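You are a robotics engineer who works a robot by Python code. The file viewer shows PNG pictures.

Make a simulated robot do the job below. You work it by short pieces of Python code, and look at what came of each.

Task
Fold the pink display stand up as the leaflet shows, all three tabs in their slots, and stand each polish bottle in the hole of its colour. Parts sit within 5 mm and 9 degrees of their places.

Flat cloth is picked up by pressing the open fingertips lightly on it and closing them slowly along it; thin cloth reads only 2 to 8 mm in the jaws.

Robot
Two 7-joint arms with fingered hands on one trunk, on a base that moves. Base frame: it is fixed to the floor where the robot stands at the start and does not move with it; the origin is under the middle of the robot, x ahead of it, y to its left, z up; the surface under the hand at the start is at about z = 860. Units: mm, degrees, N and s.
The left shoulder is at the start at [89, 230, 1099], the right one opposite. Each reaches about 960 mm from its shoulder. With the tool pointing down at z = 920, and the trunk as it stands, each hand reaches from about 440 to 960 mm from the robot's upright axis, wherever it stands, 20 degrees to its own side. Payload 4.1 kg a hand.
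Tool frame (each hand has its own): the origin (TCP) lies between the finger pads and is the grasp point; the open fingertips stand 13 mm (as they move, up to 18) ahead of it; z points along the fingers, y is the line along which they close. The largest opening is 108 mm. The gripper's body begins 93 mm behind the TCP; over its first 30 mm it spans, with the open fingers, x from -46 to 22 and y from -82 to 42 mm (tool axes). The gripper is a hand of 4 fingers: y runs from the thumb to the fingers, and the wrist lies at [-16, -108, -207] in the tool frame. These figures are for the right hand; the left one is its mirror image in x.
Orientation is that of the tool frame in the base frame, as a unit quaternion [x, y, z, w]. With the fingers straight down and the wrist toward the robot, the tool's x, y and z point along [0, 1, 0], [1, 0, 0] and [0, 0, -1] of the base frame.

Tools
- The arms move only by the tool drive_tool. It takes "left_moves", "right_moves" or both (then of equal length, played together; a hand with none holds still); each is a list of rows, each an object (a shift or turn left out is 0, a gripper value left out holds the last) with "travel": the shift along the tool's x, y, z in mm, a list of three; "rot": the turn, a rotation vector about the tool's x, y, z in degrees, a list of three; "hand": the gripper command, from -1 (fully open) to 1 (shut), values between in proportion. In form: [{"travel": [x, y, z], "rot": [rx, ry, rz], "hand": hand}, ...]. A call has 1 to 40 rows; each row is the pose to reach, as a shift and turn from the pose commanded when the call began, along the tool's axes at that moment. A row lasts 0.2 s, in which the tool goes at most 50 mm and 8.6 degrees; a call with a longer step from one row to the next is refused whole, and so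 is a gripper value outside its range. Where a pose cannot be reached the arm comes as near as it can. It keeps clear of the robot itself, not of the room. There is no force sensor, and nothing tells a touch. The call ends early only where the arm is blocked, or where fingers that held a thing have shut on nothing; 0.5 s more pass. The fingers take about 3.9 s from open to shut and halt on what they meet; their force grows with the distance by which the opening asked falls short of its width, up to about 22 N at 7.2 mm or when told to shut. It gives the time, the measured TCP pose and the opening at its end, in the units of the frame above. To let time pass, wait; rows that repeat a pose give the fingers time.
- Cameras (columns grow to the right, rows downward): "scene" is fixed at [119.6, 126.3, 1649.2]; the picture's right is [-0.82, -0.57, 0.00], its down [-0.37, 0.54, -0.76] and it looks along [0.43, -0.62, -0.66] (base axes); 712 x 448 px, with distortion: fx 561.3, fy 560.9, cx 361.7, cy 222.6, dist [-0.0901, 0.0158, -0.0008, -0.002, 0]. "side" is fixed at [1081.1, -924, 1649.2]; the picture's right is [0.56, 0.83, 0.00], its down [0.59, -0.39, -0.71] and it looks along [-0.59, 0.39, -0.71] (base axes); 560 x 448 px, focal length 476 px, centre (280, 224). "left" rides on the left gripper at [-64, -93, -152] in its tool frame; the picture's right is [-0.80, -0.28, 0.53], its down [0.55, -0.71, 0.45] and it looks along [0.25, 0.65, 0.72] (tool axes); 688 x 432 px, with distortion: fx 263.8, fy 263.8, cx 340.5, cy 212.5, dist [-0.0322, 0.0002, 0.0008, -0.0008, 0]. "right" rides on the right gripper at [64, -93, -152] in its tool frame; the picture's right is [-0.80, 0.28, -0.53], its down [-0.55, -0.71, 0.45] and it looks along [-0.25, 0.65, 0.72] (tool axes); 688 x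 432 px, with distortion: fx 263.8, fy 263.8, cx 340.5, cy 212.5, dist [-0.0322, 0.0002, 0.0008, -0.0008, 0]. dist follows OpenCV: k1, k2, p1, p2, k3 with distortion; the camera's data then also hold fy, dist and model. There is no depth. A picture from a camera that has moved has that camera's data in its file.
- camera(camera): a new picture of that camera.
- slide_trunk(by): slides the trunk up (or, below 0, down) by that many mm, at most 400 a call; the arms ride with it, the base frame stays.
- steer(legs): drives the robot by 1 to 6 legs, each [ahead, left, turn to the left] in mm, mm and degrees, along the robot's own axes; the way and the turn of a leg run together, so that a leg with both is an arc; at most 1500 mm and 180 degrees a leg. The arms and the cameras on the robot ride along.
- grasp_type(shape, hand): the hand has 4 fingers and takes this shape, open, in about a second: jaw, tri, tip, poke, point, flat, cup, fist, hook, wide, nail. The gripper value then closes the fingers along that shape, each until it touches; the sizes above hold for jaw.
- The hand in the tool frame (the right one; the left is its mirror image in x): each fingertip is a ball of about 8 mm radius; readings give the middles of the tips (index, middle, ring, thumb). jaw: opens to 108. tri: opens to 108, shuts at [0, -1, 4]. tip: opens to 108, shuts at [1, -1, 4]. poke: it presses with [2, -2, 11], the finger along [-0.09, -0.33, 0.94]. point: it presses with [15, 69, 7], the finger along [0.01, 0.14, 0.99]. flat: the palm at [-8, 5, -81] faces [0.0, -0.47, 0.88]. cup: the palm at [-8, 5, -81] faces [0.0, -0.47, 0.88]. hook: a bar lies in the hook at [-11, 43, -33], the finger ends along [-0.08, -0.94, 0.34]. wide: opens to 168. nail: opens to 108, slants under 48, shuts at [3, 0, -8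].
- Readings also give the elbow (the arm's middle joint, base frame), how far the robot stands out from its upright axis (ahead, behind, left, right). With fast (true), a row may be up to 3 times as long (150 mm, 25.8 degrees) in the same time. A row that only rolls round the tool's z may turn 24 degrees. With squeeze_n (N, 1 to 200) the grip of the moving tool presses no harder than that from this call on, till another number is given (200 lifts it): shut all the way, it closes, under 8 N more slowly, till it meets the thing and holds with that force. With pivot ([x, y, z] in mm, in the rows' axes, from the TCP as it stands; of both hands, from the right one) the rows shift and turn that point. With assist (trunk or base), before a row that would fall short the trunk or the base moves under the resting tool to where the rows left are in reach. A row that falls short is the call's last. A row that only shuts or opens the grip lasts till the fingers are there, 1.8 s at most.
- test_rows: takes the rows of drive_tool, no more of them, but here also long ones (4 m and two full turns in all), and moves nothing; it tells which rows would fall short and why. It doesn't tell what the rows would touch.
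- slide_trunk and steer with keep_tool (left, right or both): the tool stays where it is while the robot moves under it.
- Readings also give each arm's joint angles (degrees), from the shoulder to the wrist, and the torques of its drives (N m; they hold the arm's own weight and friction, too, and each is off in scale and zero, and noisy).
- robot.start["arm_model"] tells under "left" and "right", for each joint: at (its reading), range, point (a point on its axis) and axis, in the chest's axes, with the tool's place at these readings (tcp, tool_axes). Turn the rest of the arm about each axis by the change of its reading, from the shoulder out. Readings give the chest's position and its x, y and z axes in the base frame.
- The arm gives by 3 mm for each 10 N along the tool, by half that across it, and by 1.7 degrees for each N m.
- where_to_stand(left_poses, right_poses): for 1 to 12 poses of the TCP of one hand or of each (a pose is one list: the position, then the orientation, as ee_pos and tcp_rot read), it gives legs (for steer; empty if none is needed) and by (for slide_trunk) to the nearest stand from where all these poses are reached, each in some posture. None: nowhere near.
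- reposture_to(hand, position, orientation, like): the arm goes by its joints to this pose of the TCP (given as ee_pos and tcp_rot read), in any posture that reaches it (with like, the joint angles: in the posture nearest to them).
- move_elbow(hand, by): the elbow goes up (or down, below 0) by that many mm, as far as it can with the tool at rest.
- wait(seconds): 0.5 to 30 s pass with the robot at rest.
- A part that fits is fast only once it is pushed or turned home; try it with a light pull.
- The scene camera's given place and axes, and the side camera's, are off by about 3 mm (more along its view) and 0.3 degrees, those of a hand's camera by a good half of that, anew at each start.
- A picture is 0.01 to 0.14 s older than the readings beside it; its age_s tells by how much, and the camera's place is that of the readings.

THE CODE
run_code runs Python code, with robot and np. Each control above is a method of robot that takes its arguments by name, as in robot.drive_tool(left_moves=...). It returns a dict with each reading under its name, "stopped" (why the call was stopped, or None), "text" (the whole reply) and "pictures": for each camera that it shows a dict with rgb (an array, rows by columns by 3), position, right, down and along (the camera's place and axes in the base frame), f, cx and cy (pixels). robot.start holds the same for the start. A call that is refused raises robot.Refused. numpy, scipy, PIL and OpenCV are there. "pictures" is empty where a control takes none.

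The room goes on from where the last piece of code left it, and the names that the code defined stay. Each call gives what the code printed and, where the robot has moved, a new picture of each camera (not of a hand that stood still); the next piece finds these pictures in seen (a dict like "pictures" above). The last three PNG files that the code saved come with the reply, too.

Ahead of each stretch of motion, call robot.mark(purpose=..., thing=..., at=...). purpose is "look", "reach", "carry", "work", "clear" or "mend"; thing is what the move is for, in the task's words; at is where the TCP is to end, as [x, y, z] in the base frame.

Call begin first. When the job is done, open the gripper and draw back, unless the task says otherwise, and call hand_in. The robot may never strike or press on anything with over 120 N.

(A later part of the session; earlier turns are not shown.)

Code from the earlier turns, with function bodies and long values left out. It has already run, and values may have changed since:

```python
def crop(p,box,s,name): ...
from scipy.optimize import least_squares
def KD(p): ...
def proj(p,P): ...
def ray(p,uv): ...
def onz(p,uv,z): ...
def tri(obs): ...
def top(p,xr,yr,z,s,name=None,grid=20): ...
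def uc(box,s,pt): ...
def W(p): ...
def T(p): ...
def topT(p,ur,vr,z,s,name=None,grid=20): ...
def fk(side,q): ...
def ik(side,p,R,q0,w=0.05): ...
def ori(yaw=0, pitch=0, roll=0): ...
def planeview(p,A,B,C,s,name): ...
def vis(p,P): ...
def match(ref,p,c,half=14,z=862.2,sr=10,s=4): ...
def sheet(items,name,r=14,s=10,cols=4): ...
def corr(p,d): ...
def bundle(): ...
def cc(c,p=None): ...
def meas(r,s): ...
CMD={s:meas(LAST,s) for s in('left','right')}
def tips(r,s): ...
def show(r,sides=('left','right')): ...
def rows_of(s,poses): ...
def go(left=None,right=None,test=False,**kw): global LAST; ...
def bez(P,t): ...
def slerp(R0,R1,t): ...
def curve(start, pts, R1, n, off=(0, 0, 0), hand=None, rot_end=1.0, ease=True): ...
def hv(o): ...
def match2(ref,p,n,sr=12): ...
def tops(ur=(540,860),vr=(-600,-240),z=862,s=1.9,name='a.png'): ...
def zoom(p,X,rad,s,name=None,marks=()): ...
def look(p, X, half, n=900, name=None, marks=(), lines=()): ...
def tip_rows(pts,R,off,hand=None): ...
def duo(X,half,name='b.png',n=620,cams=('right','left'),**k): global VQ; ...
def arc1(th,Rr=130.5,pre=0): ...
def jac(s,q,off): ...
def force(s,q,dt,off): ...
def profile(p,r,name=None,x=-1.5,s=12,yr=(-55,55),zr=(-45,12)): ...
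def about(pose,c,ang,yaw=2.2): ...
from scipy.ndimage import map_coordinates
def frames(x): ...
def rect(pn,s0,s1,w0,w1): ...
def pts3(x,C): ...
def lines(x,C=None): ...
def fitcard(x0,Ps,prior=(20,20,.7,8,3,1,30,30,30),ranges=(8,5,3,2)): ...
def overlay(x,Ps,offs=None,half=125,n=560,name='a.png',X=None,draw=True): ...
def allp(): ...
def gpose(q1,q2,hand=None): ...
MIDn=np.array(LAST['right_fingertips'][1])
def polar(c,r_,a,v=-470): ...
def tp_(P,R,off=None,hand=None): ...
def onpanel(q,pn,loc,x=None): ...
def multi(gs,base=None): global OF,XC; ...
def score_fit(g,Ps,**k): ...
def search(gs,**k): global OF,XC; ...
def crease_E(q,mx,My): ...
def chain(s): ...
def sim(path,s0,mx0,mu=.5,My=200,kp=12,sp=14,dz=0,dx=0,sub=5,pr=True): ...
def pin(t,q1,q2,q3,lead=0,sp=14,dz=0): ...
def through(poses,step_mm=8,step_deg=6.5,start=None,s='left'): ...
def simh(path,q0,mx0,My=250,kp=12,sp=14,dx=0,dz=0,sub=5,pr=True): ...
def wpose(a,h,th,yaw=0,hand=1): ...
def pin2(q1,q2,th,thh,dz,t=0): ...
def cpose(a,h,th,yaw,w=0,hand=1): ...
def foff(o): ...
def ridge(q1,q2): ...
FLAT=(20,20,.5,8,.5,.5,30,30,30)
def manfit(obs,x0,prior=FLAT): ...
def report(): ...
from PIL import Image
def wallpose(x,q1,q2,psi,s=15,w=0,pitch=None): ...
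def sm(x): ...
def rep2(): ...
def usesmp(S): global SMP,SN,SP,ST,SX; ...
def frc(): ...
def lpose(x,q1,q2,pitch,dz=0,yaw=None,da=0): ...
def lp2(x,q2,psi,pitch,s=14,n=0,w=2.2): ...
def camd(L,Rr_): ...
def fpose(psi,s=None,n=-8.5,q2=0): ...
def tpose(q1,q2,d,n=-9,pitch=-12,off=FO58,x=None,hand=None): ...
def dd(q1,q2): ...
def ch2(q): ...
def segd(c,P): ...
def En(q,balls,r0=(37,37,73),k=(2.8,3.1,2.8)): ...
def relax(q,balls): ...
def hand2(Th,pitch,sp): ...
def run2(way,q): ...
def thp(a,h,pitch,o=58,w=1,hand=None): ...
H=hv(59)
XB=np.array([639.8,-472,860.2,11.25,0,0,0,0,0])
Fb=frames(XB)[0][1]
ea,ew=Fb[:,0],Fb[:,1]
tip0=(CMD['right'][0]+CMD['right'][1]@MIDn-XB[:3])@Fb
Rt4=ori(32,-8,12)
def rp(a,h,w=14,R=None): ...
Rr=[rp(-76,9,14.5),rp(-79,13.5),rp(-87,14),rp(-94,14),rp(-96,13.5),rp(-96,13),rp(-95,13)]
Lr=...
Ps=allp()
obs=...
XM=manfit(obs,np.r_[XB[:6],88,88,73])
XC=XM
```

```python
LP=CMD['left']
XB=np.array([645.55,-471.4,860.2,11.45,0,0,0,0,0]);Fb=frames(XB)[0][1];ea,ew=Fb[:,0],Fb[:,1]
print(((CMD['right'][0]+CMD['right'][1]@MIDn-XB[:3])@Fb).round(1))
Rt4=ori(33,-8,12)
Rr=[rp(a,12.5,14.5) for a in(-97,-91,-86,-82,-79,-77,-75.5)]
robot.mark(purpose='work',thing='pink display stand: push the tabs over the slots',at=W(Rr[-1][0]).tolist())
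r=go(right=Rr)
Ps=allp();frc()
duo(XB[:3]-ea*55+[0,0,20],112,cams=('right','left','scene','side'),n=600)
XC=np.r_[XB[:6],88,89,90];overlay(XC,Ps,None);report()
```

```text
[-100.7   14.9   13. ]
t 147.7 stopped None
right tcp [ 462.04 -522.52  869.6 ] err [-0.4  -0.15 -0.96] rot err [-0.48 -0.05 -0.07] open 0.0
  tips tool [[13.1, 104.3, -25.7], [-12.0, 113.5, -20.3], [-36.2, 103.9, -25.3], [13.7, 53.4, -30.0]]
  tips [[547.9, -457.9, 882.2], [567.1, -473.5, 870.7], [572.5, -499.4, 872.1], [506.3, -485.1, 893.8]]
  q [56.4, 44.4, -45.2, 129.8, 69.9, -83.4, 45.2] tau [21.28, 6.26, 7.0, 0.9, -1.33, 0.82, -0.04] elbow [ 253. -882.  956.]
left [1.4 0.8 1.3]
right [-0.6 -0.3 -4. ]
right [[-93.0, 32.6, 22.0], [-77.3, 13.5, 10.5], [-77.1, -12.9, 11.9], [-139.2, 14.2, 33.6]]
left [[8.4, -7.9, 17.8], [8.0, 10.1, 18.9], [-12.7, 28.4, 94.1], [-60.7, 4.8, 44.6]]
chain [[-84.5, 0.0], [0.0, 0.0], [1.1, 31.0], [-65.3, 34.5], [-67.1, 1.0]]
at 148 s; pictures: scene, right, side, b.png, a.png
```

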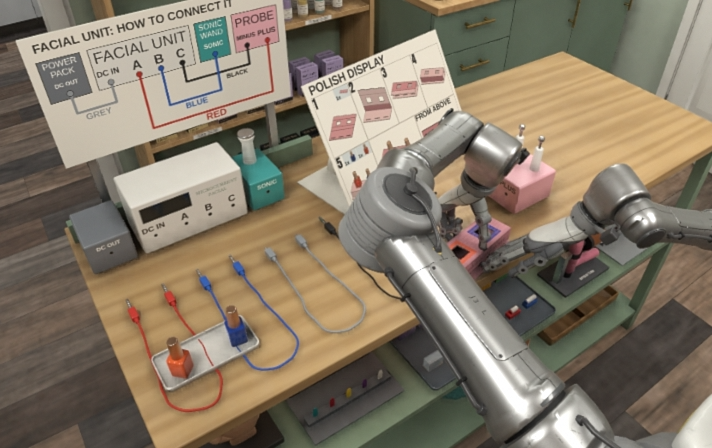

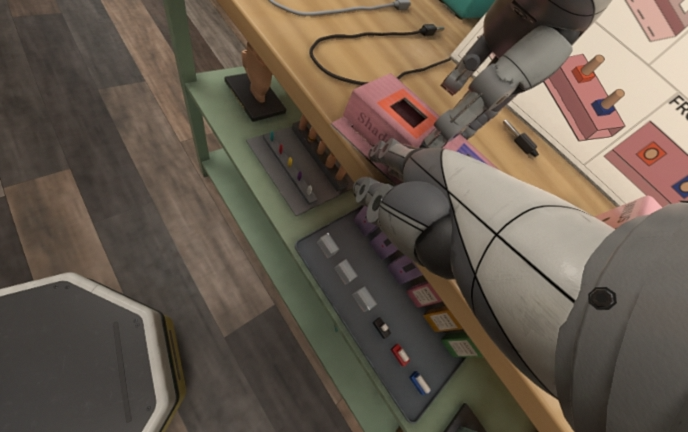

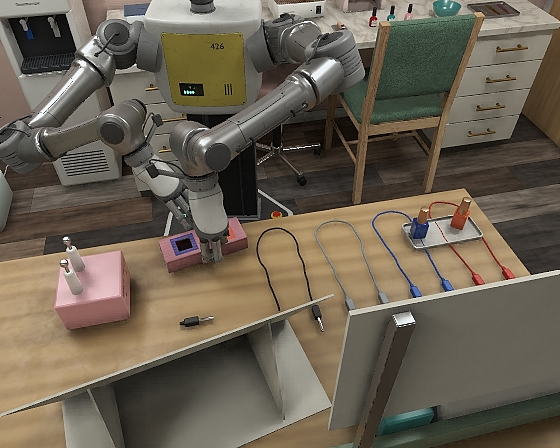

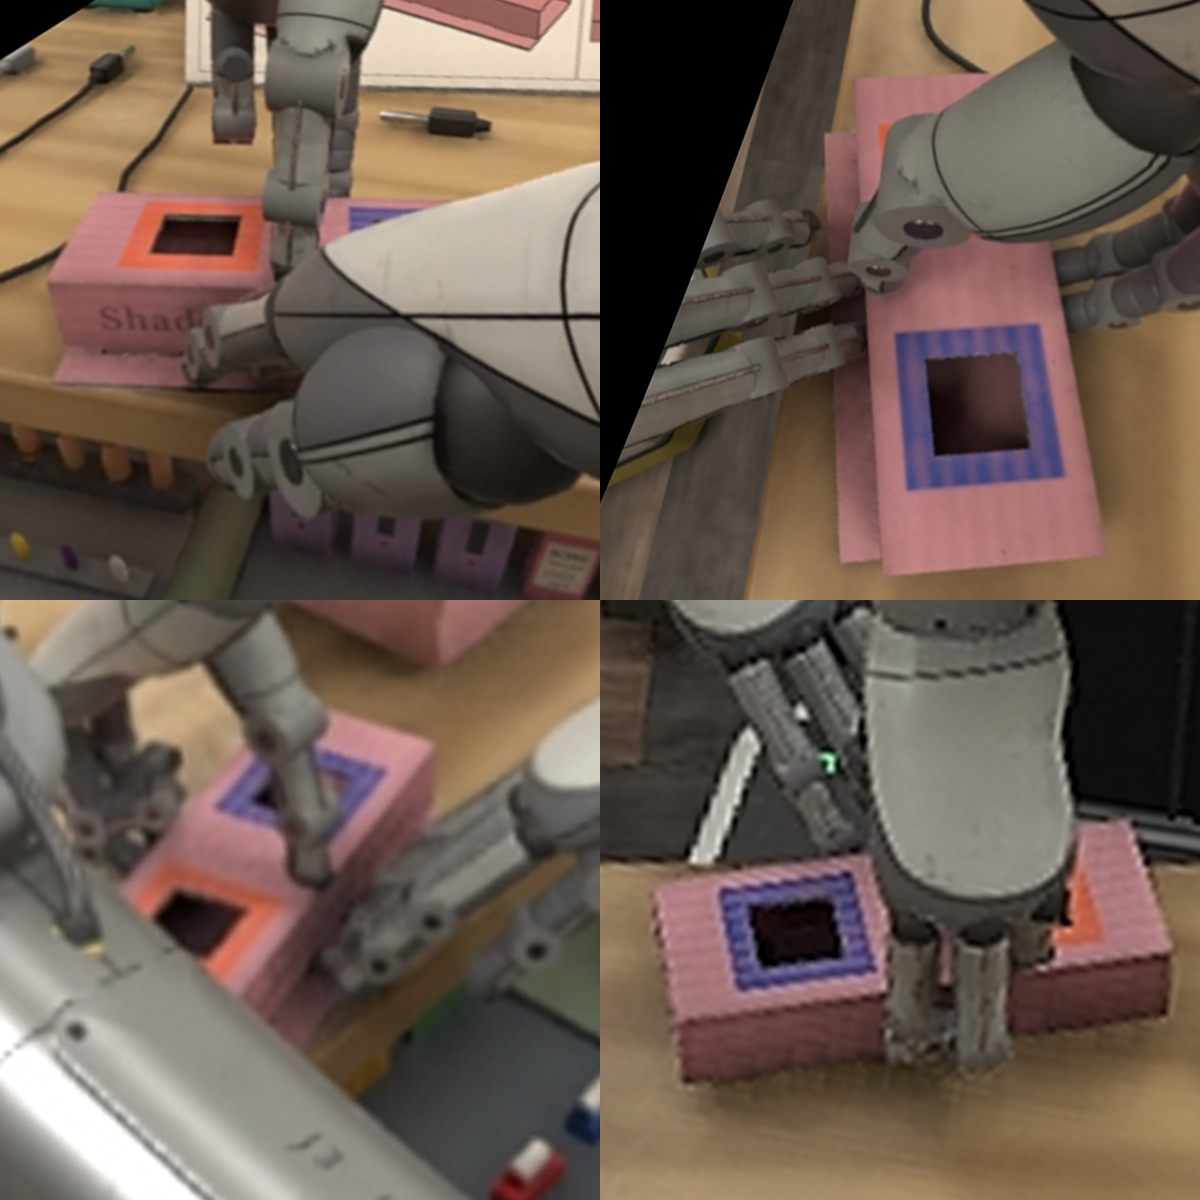

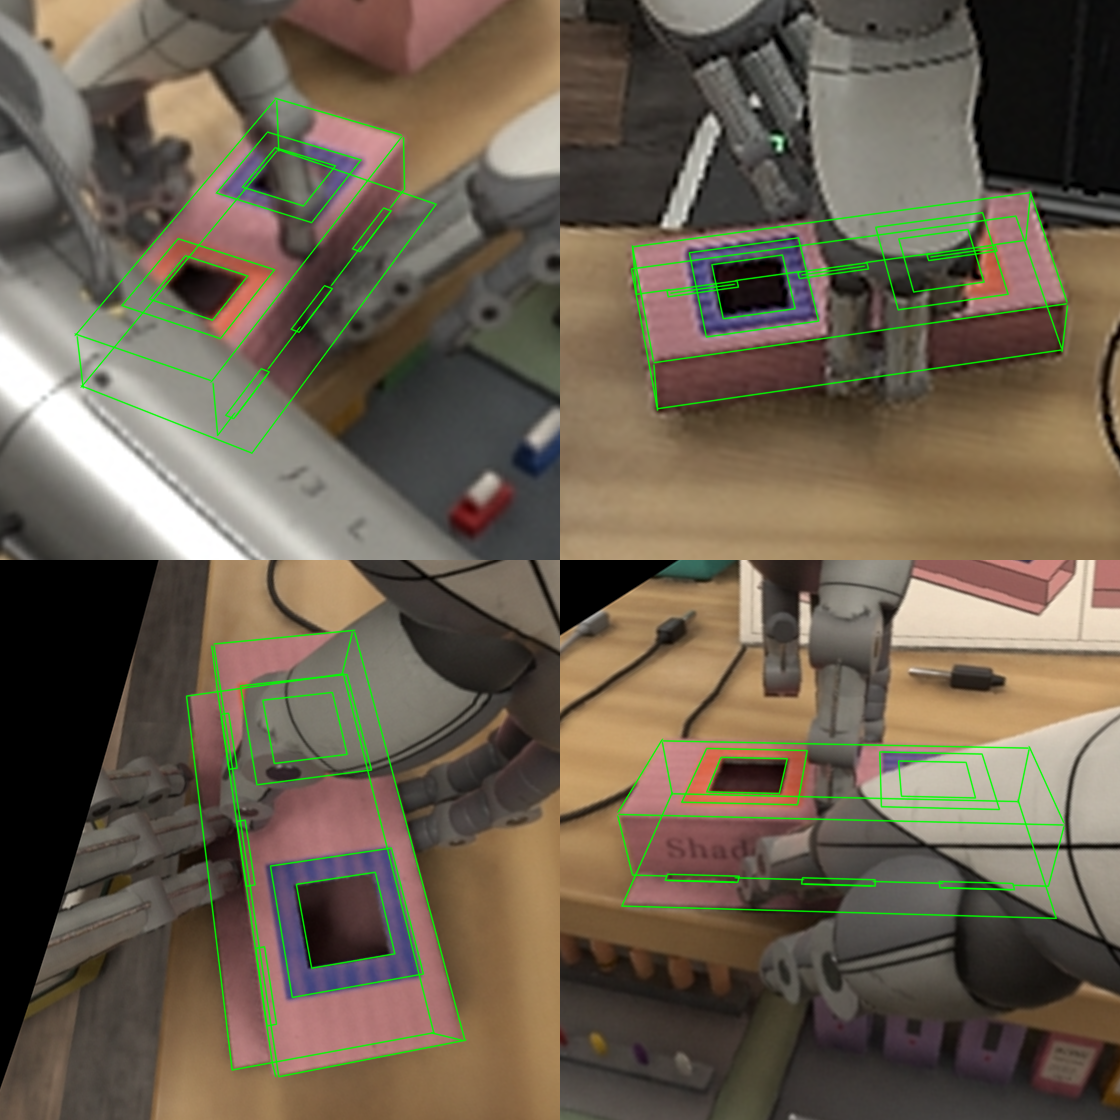

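```python
def avgpic(c,n=6):
    P=[cc(c) for _ in range(n)];p=dict(P[0]);p['rgb']=np.mean([q['rgb'] for q in P],0).round().astype(np.uint8);return p
def tabzoom(name='c.png'):
    pr=avgpic('right');ps=avgpic('scene')
    a=look(pr,XB[:3]+Fb@np.array([-66,68,4.]),32,620)['drawn'];b=look(ps,XB[:3]+Fb@np.array([-66,0,10.]),75,620)['drawn']
    im=np.hstack([a,b]).astype(float);im=np.clip((im-30)*1.5,0,255).astype(np.uint8);Image.fromarray(im).save(name)
tabzoom()
```

```text
at 148 s; pictures: c.png
```

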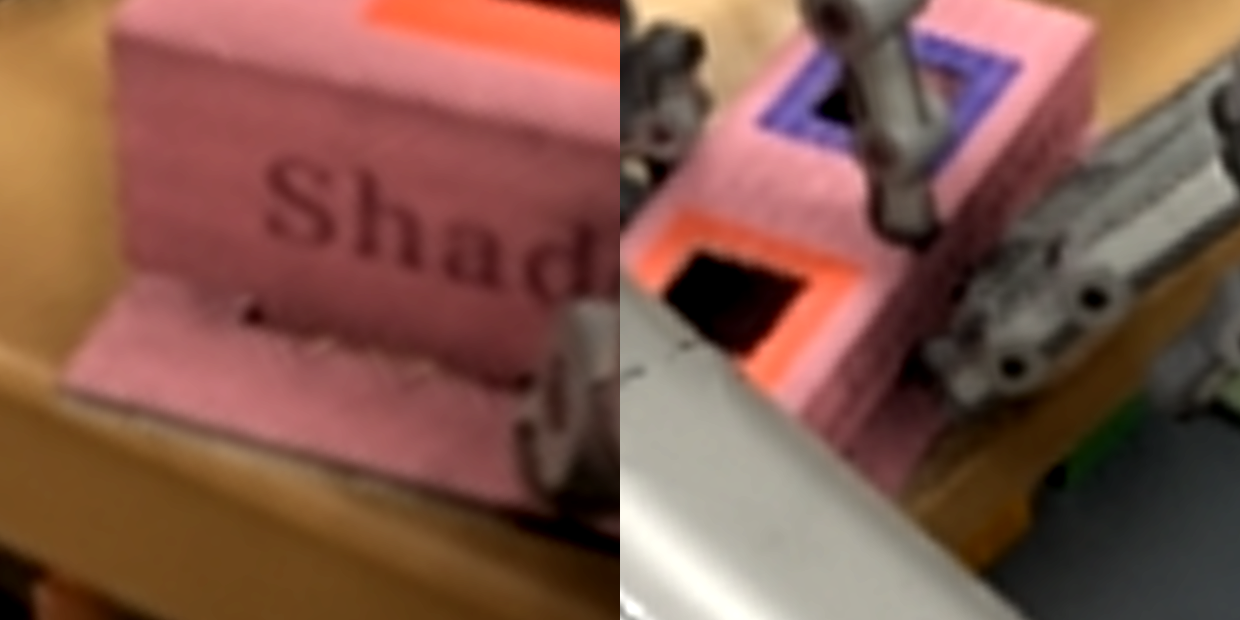

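```python
LP=CMD['left']
Rr=[rp(a,12.8,14.5) for a in(-74.7,-74)]
Lr=[(LP[0]+[0,0,-d],LP[1],None) for d in(.3,.8,2,3.5,5,6.5,8,9)]
robot.mark(purpose='work',thing='pink display stand: press the tabs home',at=W(Lr[-1][0]).tolist())
r=go(left=Lr,right=Rr)
Ps=allp();frc()
duo(XB[:3]-ea*55+[0,0,20],112,cams=('right','left','scene','side'),n=600)
XC=np.r_[XB[:6],90,89,90];overlay(XC,Ps,None);report();tabzoom()
```

```text
t 150.0 stopped None
left tcp [ 620.3  -477.73  889.9 ] err [ 0.32 -1.28  4.61] rot err [-0.41  0.43  0.24] open 58.7
  tips tool [[-8.5, 34.7, 4.0], [8.7, 34.7, 4.5], [27.2, -6.9, -67.1], [3.5, -39.9, 2.2]]
  tips [[652.5, -480.0, 874.0], [648.9, -463.1, 873.5], [631.5, -447.3, 955.0], [582.2, -481.8, 901.8]]
  q [102.8, 38.8, -96.5, 74.5, -84.1, 74.1, -100.4] tau [17.03, 3.61, 6.03, -0.14, 0.19, 0.21, 0.13] elbow [ 476. -160. 1200.]
right tcp [ 463.37 -522.34  871.1 ] err [-0.55 -0.26  0.24] rot err [-0.44  0.06 -0.06] open 0.0
  tips tool [[13.1, 104.3, -25.7], [-10.8, 113.8, -21.6], [-34.7, 105.5, -25.5], [13.7, 53.4, -30.0]]
  tips [[549.3, -457.7, 883.6], [568.3, -472.3, 873.5], [574.5, -497.1, 873.7], [507.6, -485.0, 895.2]]
  q [56.5, 44.3, -45.2, 129.5, 69.9, -83.4, 45.1] tau [20.8, 7.08, 7.39, 1.2, -1.49, 0.95, -0.07] elbow [ 257. -879.  954.]
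left [ 1.1  0.7 12.5]
right [-0.4  0.1 -5. ]
right [[-91.7, 32.5, 23.4], [-75.8, 14.5, 13.3], [-74.8, -11.1, 13.5], [-137.9, 14.1, 35.0]]
left [[5.1, -9.8, 13.8], [4.9, 7.4, 13.3], [-9.0, 26.4, 94.8], [-64.1, 2.3, 41.6]]
chain [[-84.5, 0.0], [0.0, 0.0], [0.0, 31.0], [-66.5, 32.2], [-67.1, -1.3]]
at 151 s; pictures: scene, left, side, b.png, a.png, c.png
```

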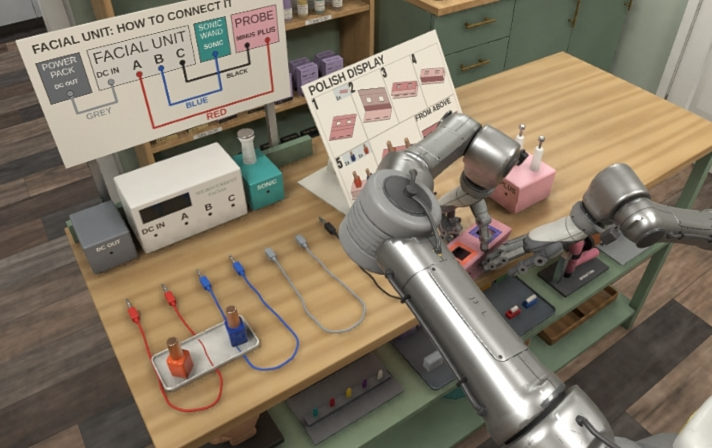

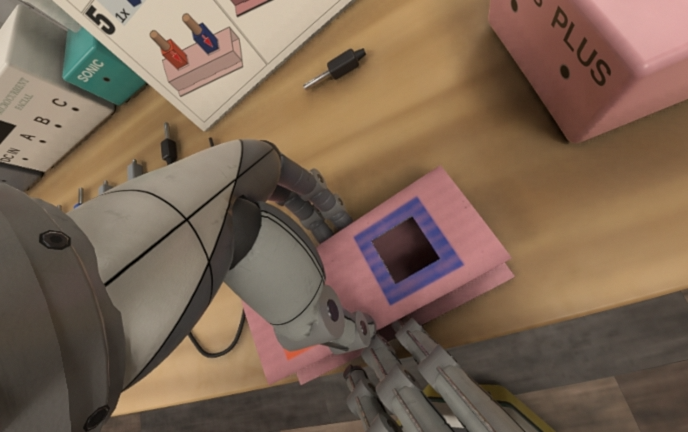

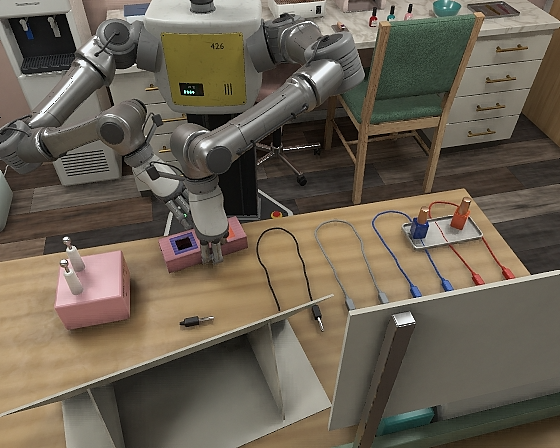

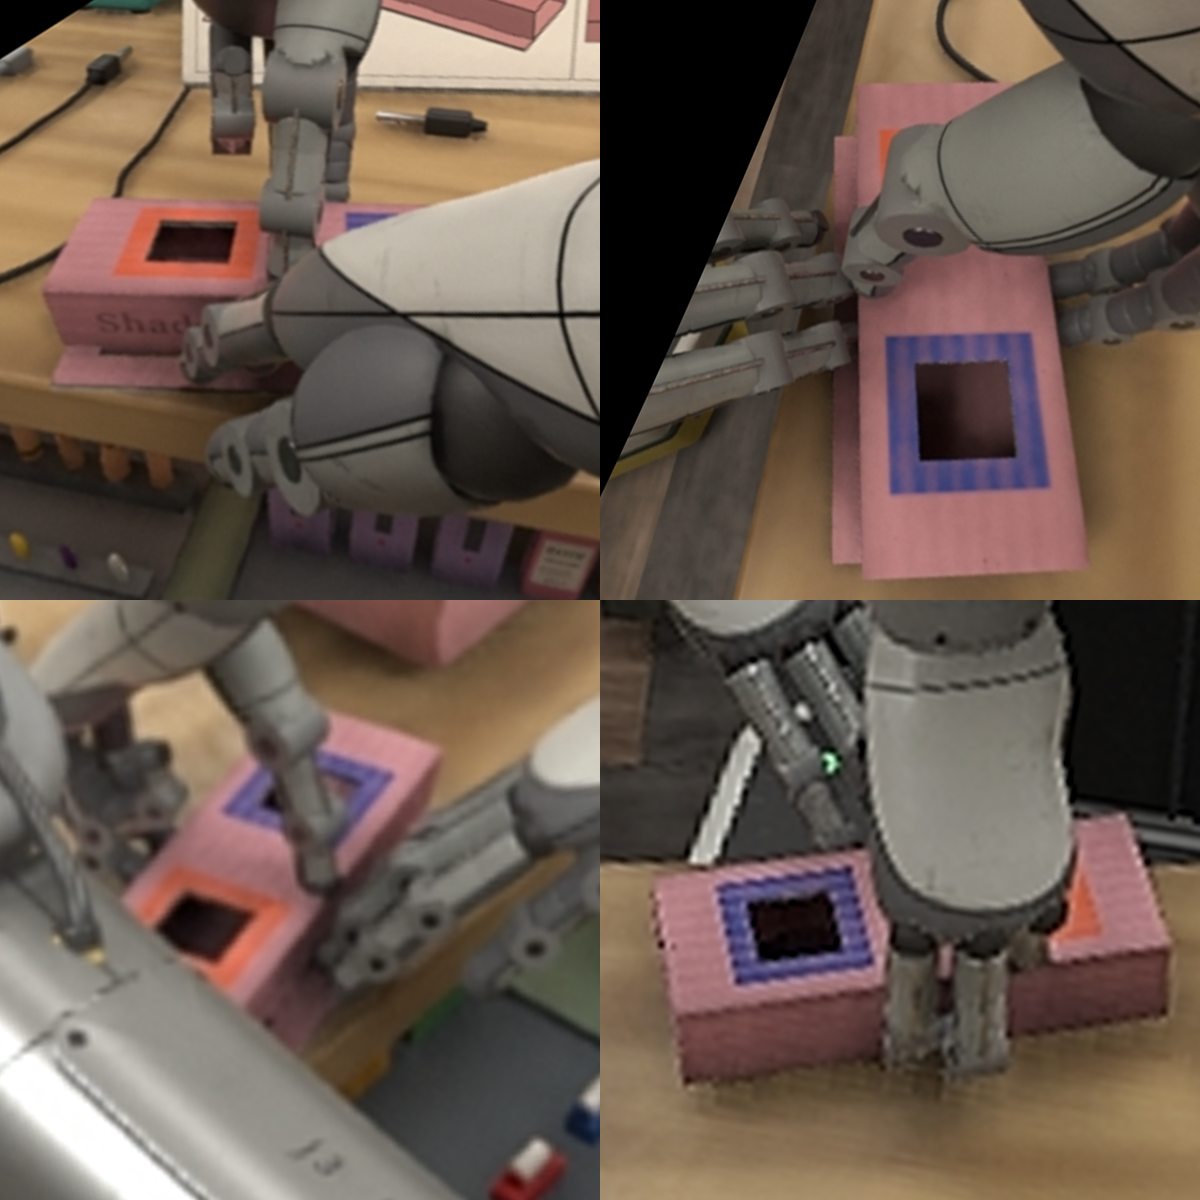

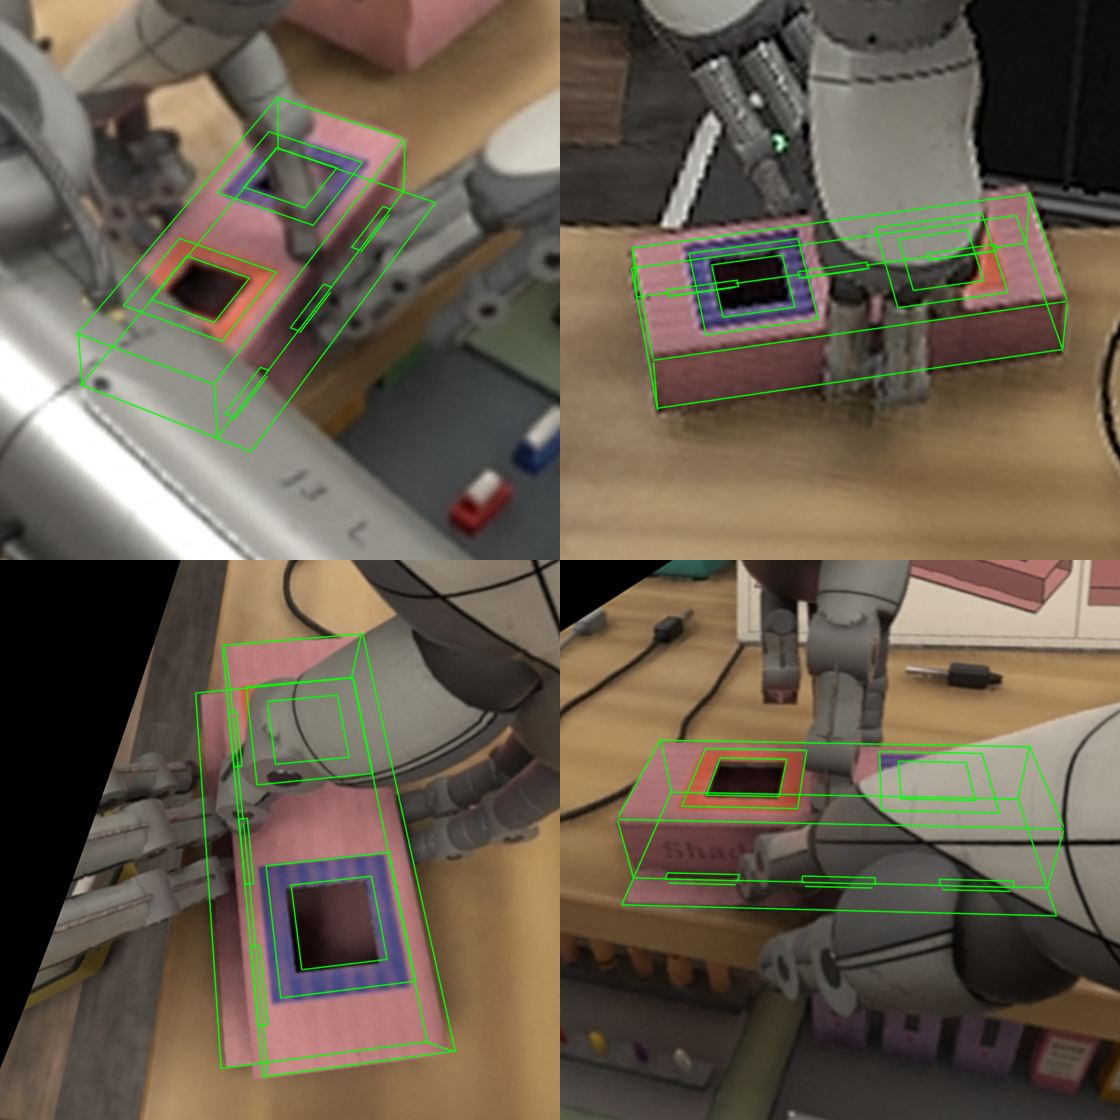

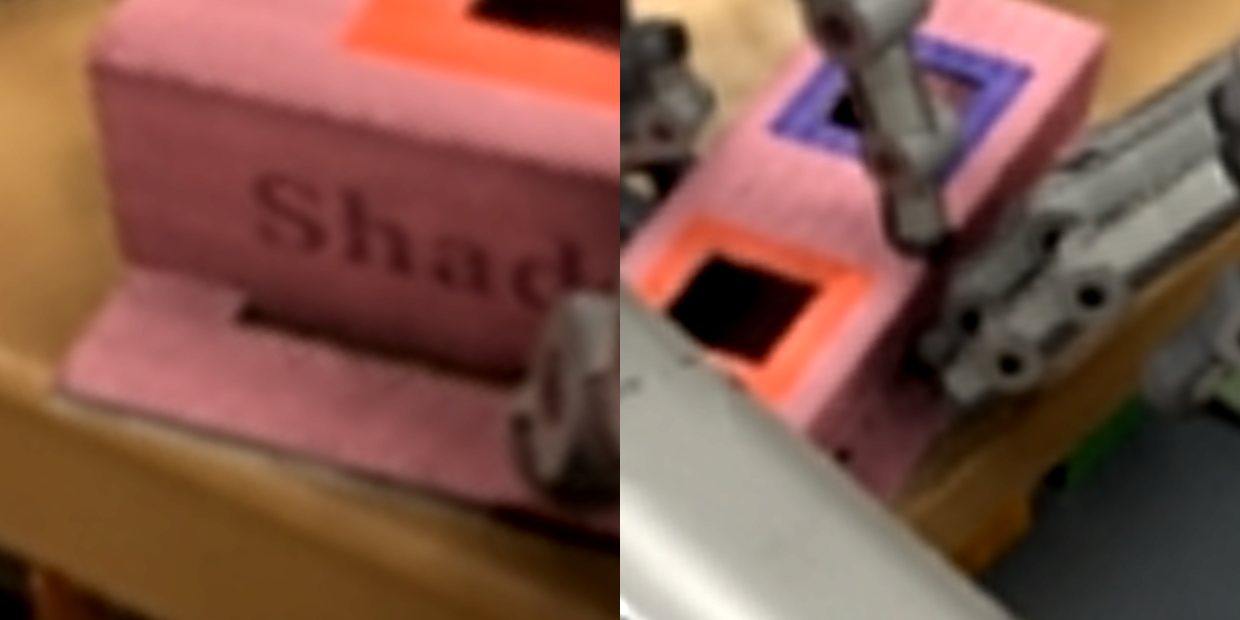

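```python
def edgefit(x0,Ps,E,rgs=(3,2,1.5),prior=(20,20,.5,8,.3,.3,30,30,30),draw=True):
    # E: camera -> list of (panel, p0, p1) visible edges; strongest colour step across the edge
    x=np.array(x0,float);xp=x.copy();xp[2]=860.3;xp[4:6]=0;cs=list(E);offs={c:np.zeros(3) for c in cs}
    S={c:[(pn,np.array(a)*(1-t)+np.array(b)*t,(np.array(b)-a)/np.linalg.norm(np.array(b)-a)) for pn,a,b in E[c] for t in np.linspace(.12,.88,max(3,int(np.linalg.norm(np.array(b)-a)/5)))] for c in cs}
    def P3(x,c): F=frames(x);return np.array([F[pn][0]+F[pn][1]@p for pn,p,t in S[c]]),np.array([F[pn][1]@t for pn,p,t in S[c]])
    for rg in rgs:
        M={}
        for c in cs:
            P,Tn=P3(x,c);P=P+offs[c];p=Ps[c];uv=proj(p,W(P));t=proj(p,W(P+Tn))-uv;t/=np.linalg.norm(t,axis=1)[:,None];n=np.c_[t[:,1],-t[:,0]]
            k=np.arange(-rg-1,rg+1.01,.125)*(1 if c in('left','right') else .7);im=p['rgb'].astype(float)
            col=np.mean([np.stack([map_coordinates(im[...,j],[G[...,1],G[...,0]],order=1) for j in range(3)],-1) for G in[uv[:,None]+k[None,:,None]*n[:,None]+e*t[:,None] for e in(-1,0,1)]],0)
            g=np.linalg.norm(col[:,16:]-col[:,:-16],axis=2);kk=k[8:-8];wv=np.clip(g-.7*g.max(1)[:,None],0,None);b=(wv*kk).sum(1)/wv.sum(1)
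            M[c]=(uv+b[:,None]*n,n,np.clip(g.max(1)/25,0,1))
        def f(z):
            res=[]
            for i,c in enumerate(cs):
                e=((proj(Ps[c],W(P3(z[:9],c)[0]+z[9+3*i:12+3*i]))-M[c][0])*M[c][1]).sum(1)/(rg/5);res.append(np.sign(e)*np.sqrt(np.log1p(e*e))*M[c][2])
            return np.r_[np.concatenate(res),(z[:9]-xp)/prior,z[9:]/np.repeat([1. if c in('left','right') else .4 for c in cs],3)]
        r=least_squares(f,np.r_[x,np.concatenate([offs[c] for c in cs])]);x=r.x[:9];offs={c:r.x[9+3*i:12+3*i] for i,c in enumerate(cs)}
    print('card',x,{c:offs[c].round(1).tolist() for c in cs},chain([0,0,0,*x[6:9]])[0][2:].round(1).tolist())
    if draw:
        F=frames(x);ims=[look(Ps[c],F[2][0]+F[2][1][:,0]*40-[0,0,12],112,600,lines=[np.array([F[pn][0]+F[pn][1]@a,F[pn][0]+F[pn][1]@b])+offs[c] for pn,a,b in E[c]])['drawn'] for c in cs]
        Image.fromarray(np.hstack(ims) if len(ims)<4 else np.vstack([np.hstack(ims[:2]),np.hstack(ims[2:])])).save('a.png')
    return x,offs
def sq(wc,h,n=-1): c=[(33.3-h,wc-h,n),(33.3+h,wc-h,n),(33.3+h,wc+h,n),(33.3-h,wc+h,n)];return [(2,c[i],c[(i+1)%4]) for i in range(4)]
def ew_(pn,s,w0,w1,n): return (pn,(s,w0,n),(s,w1,n))
def es_(pn,s0,s1,w,n): return (pn,(s0,w,n),(s1,w,n))
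EB={'side':sq(-41.7,24.3)+[ew_(2,0,-90,-20,-1),ew_(2,0,35,90,-1),ew_(2,66.5,-90,-15,-1),ew_(1,0,-90,-25,-1),ew_(1,0,35,90,-1),es_(2,0,66,-90,-1),es_(2,0,66,90,-1),es_(1,0,31,-90,-1),es_(1,0,31,90,-1)],
'scene':sq(-41.7,24.3)+sq(41.7,24.3)[:2]+[es_(2,20,66,-90,-1),ew_(2,66.5,-90,-20,-1),es_(3,0,25,-90,-1),ew_(2,0,-40,20,-1)],
'left':sq(-41.7,24.3)+[es_(2,0,66,-90,-1),ew_(2,0,-90,-20,-1),ew_(2,66.5,-90,-20,-1),ew_(0,-84.5,-90,-30,1),ew_(0,-84.5,50,90,1),es_(2,25,66,90,-1)],
'right':sq(41.7,24.3)+[es_(2,0,66,90,-1),ew_(2,0,25,90,-1),ew_(2,66.5,30,90,-1),es_(3,0,30,90,-1),ew_(0,-84.5,50,90,1),es_(0,-84,-66,90,1),ew_(3,31,76,90,-1)]}
Ps={c:avgpic(c,3) for c in('scene','side','left','right')}
XC,OF=edgefit(np.r_[XB[:6],95,84,97],Ps,EB)
```

```text
card [ 647.57 -471.64  860.73   11.27    0.26   -0.21   99.74   78.46  104.26] {'side': [0.4, 0.2, 0.1], 'scene': [-0.3, -0.1, -0.1], 'left': [0.5, 0.0, 0.6], 'right': [-1.5, -0.6, 1.3]} [[-5.2, 30.6], [-71.7, 32.6], [-64.5, -0.1]]
at 151 s; pictures: a.png
```

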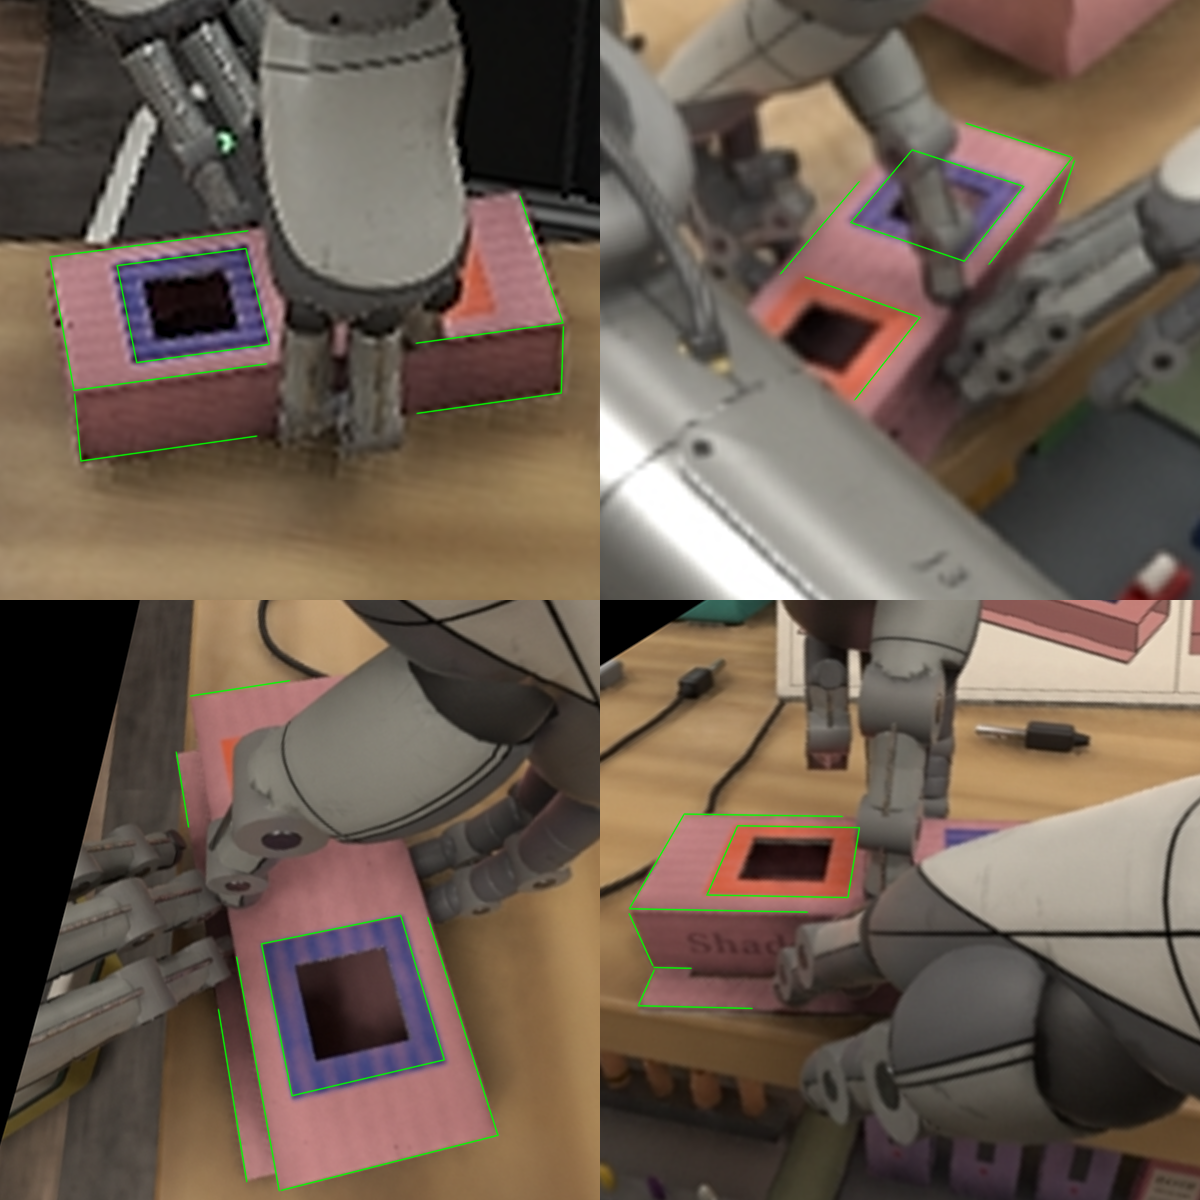

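```python
THo=np.array([1.5,-36.5,7.]);t0=(CMD['left'][0]+CMD['left'][1]@THo-XB[:3])@Fb;print(t0)
Lr=[thp(t0[0]+da,t0[2]-dh,pit,59,w=t0[1]) for da,dh,pit in[(1,0,-19),(2.2,0,-18),(3.2,.5,-17),(3.8,1.5,-16),(4.3,3,-16),(4.6,4,-16)]]
Rr=[rp(a,12.8,14.5) for a in(-75,-76.5,-78)]
robot.mark(purpose='work',thing='pink display stand: press the tabs home',at=W(Lr[-1][0]).tolist())
r=go(left=Lr,right=Rr);frc()
Ps={c:avgpic(c,3) for c in('scene','side','left','right')}
XC,OF=edgefit(np.r_[XC[:6],92,87,93],Ps,EB,rgs=(4,3,2,1.5));report();tabzoom()
```

```text
[-62.75   1.75  31.  ]
t 153.0 stopped None
left tcp [ 623.82 -477.67  892.9 ] err [-0.97 -2.32  9.03] rot err [-0.45  1.14 -0.02] open 61.2
  tips tool [[-10.0, 37.4, 4.3], [8.4, 36.6, 3.9], [27.0, -8.2, -59.4], [3.9, -41.5, 2.8]]
  tips [[659.6, -480.7, 877.8], [655.3, -462.8, 878.3], [628.0, -449.1, 952.0], [583.4, -481.8, 902.5]]
  q [104.3, 38.6, -98.1, 76.1, -86.2, 72.7, -97.8] tau [12.36, 4.28, 2.45, -1.46, -1.51, -0.04, 0.24] elbow [ 469. -165. 1210.]
right tcp [ 459.36 -523.34  871.  ] err [-0.64 -0.47  0.14] rot err [-0.51 -0.16 -0.07] open 0.0
  tips tool [[13.1, 104.3, -25.7], [-10.8, 113.8, -21.6], [-34.4, 105.3, -26.0], [13.7, 53.4, -30.0]]
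  tips [[545.2, -458.7, 883.7], [564.3, -473.3, 873.7], [570.2, -498.0, 874.5], [503.5, -485.9, 895.2]]
  q [56.0, 44.5, -45.3, 129.8, 69.6, -83.2, 45.1] tau [21.01, 6.2, 6.96, 1.19, -1.21, 0.74, -0.28] elbow [ 250. -882.  953.]
left [-6.  -1.2 21.5]
right [ 0.8  0.3 -4.6]
card [ 647.35 -471.69  860.6    11.29    0.13   -0.04   88.19   89.84   93.48] {'side': [0.7, 0.3, -0.2], 'scene': [-0.3, -0.1, -0.1], 'left': [0.0, -0.9, 2.5], 'right': [-2.7, -0.3, 0.2]} [[1.0, 31.0], [-65.5, 33.3], [-64.6, -0.2]]
right [[-97.6, 32.7, 23.4], [-81.7, 14.7, 13.3], [-80.7, -10.7, 14.1], [-143.7, 14.2, 35.0]]
left [[10.3, -11.2, 17.1], [9.6, 7.2, 17.7], [-14.4, 25.9, 91.4], [-64.6, 2.6, 42.0]]
chain [[-84.5, 0.0], [0.0, 0.0], [1.0, 31.0], [-65.5, 33.3], [-64.6, -0.2]]
at 154 s; pictures: scene, left, side, a.png, c.png
```

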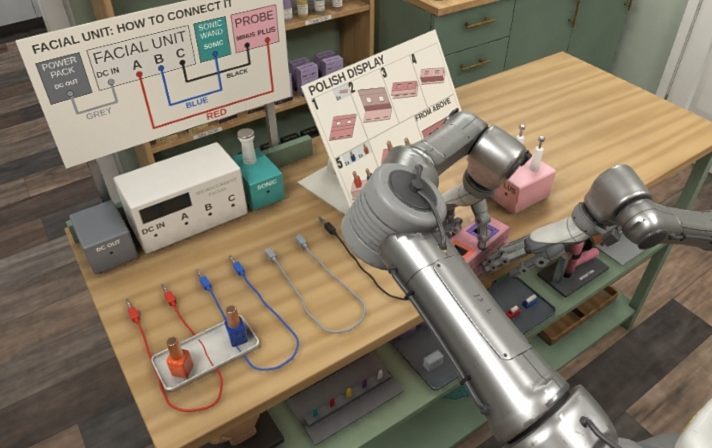

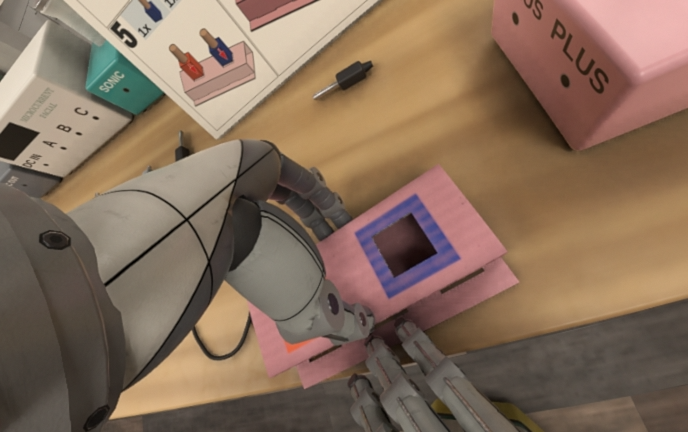

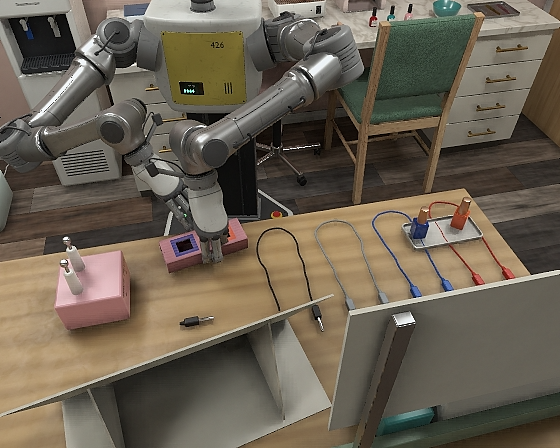

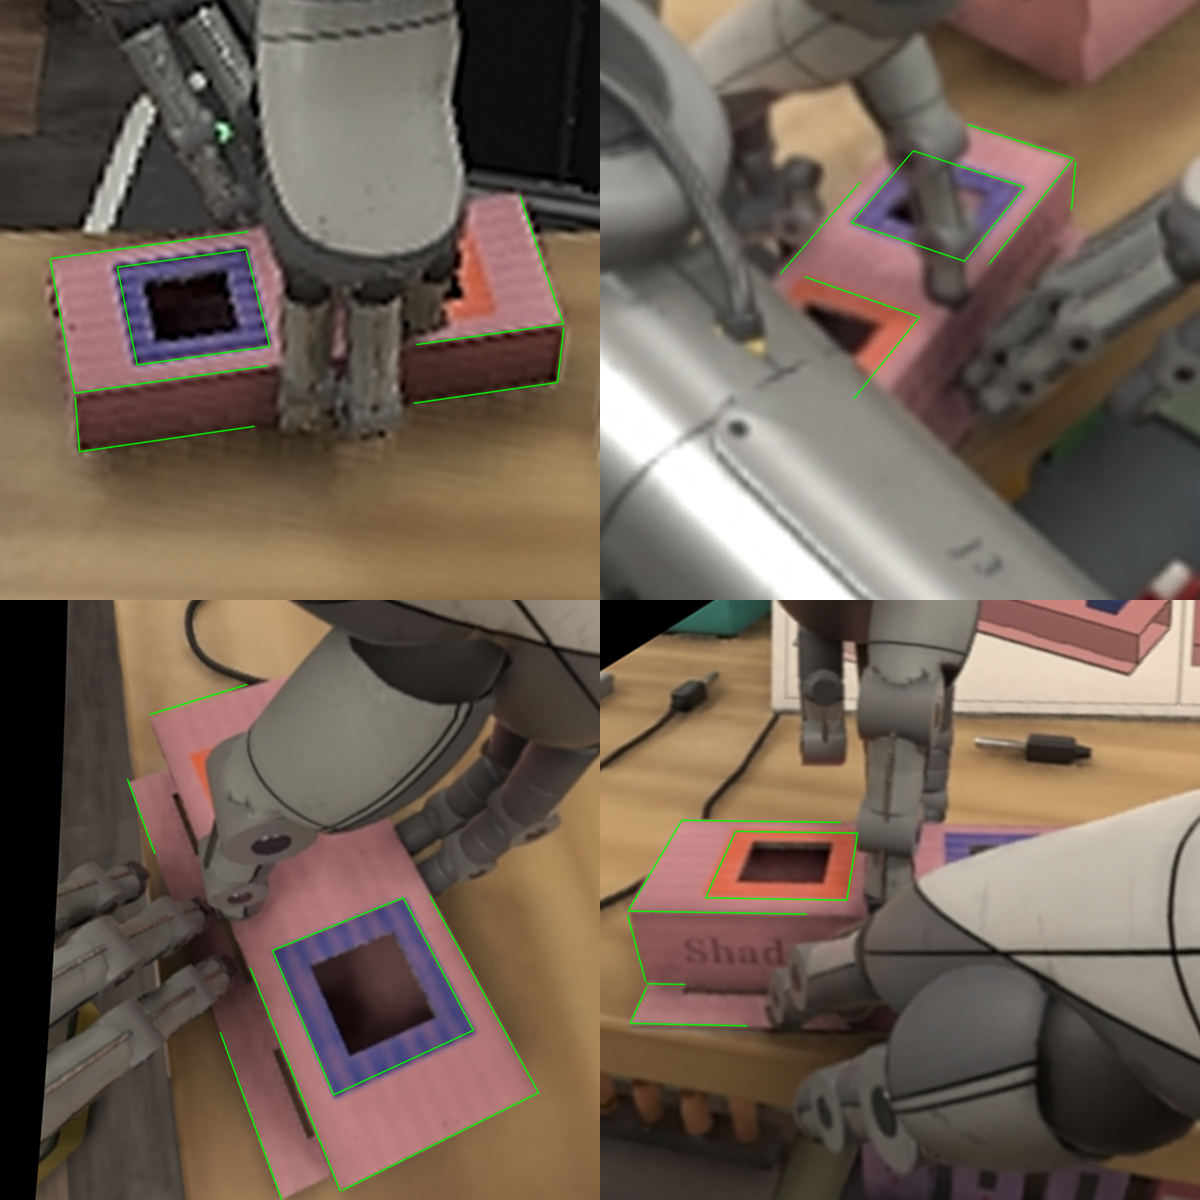

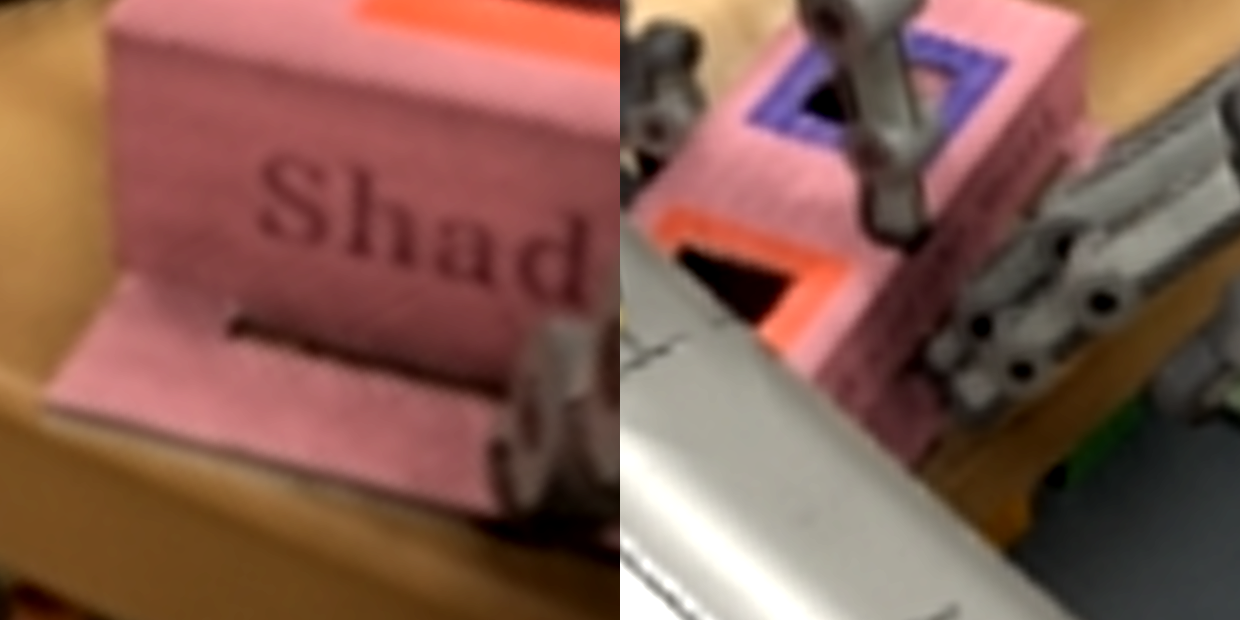

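```python
XB=np.array([647.3,-471.7,860.2,11.3,0,0,0,0,0]);Fb=frames(XB)[0][1];ea,ew=Fb[:,0],Fb[:,1]
def tabzoom(name='c.png'):
    P={c:avgpic(c,5) for c in('right','left','scene','side')}
    V=[look(P[c],XB[:3]+Fb@np.array(x,float),h,600)['drawn'] for c,x,h in[('right',(-66,68,4),30),('left',(-66,-66,2),30),('scene',(-66,-45,8),45),('left',(-66,66,2),30)]]
    im=np.vstack([np.hstack(V[:2]),np.hstack(V[2:])]).astype(float);Image.fromarray(np.clip((im-25)*1.55,0,255).astype(np.uint8)).save(name)
tabzoom()
```

```text
at 154 s; pictures: c.png
```

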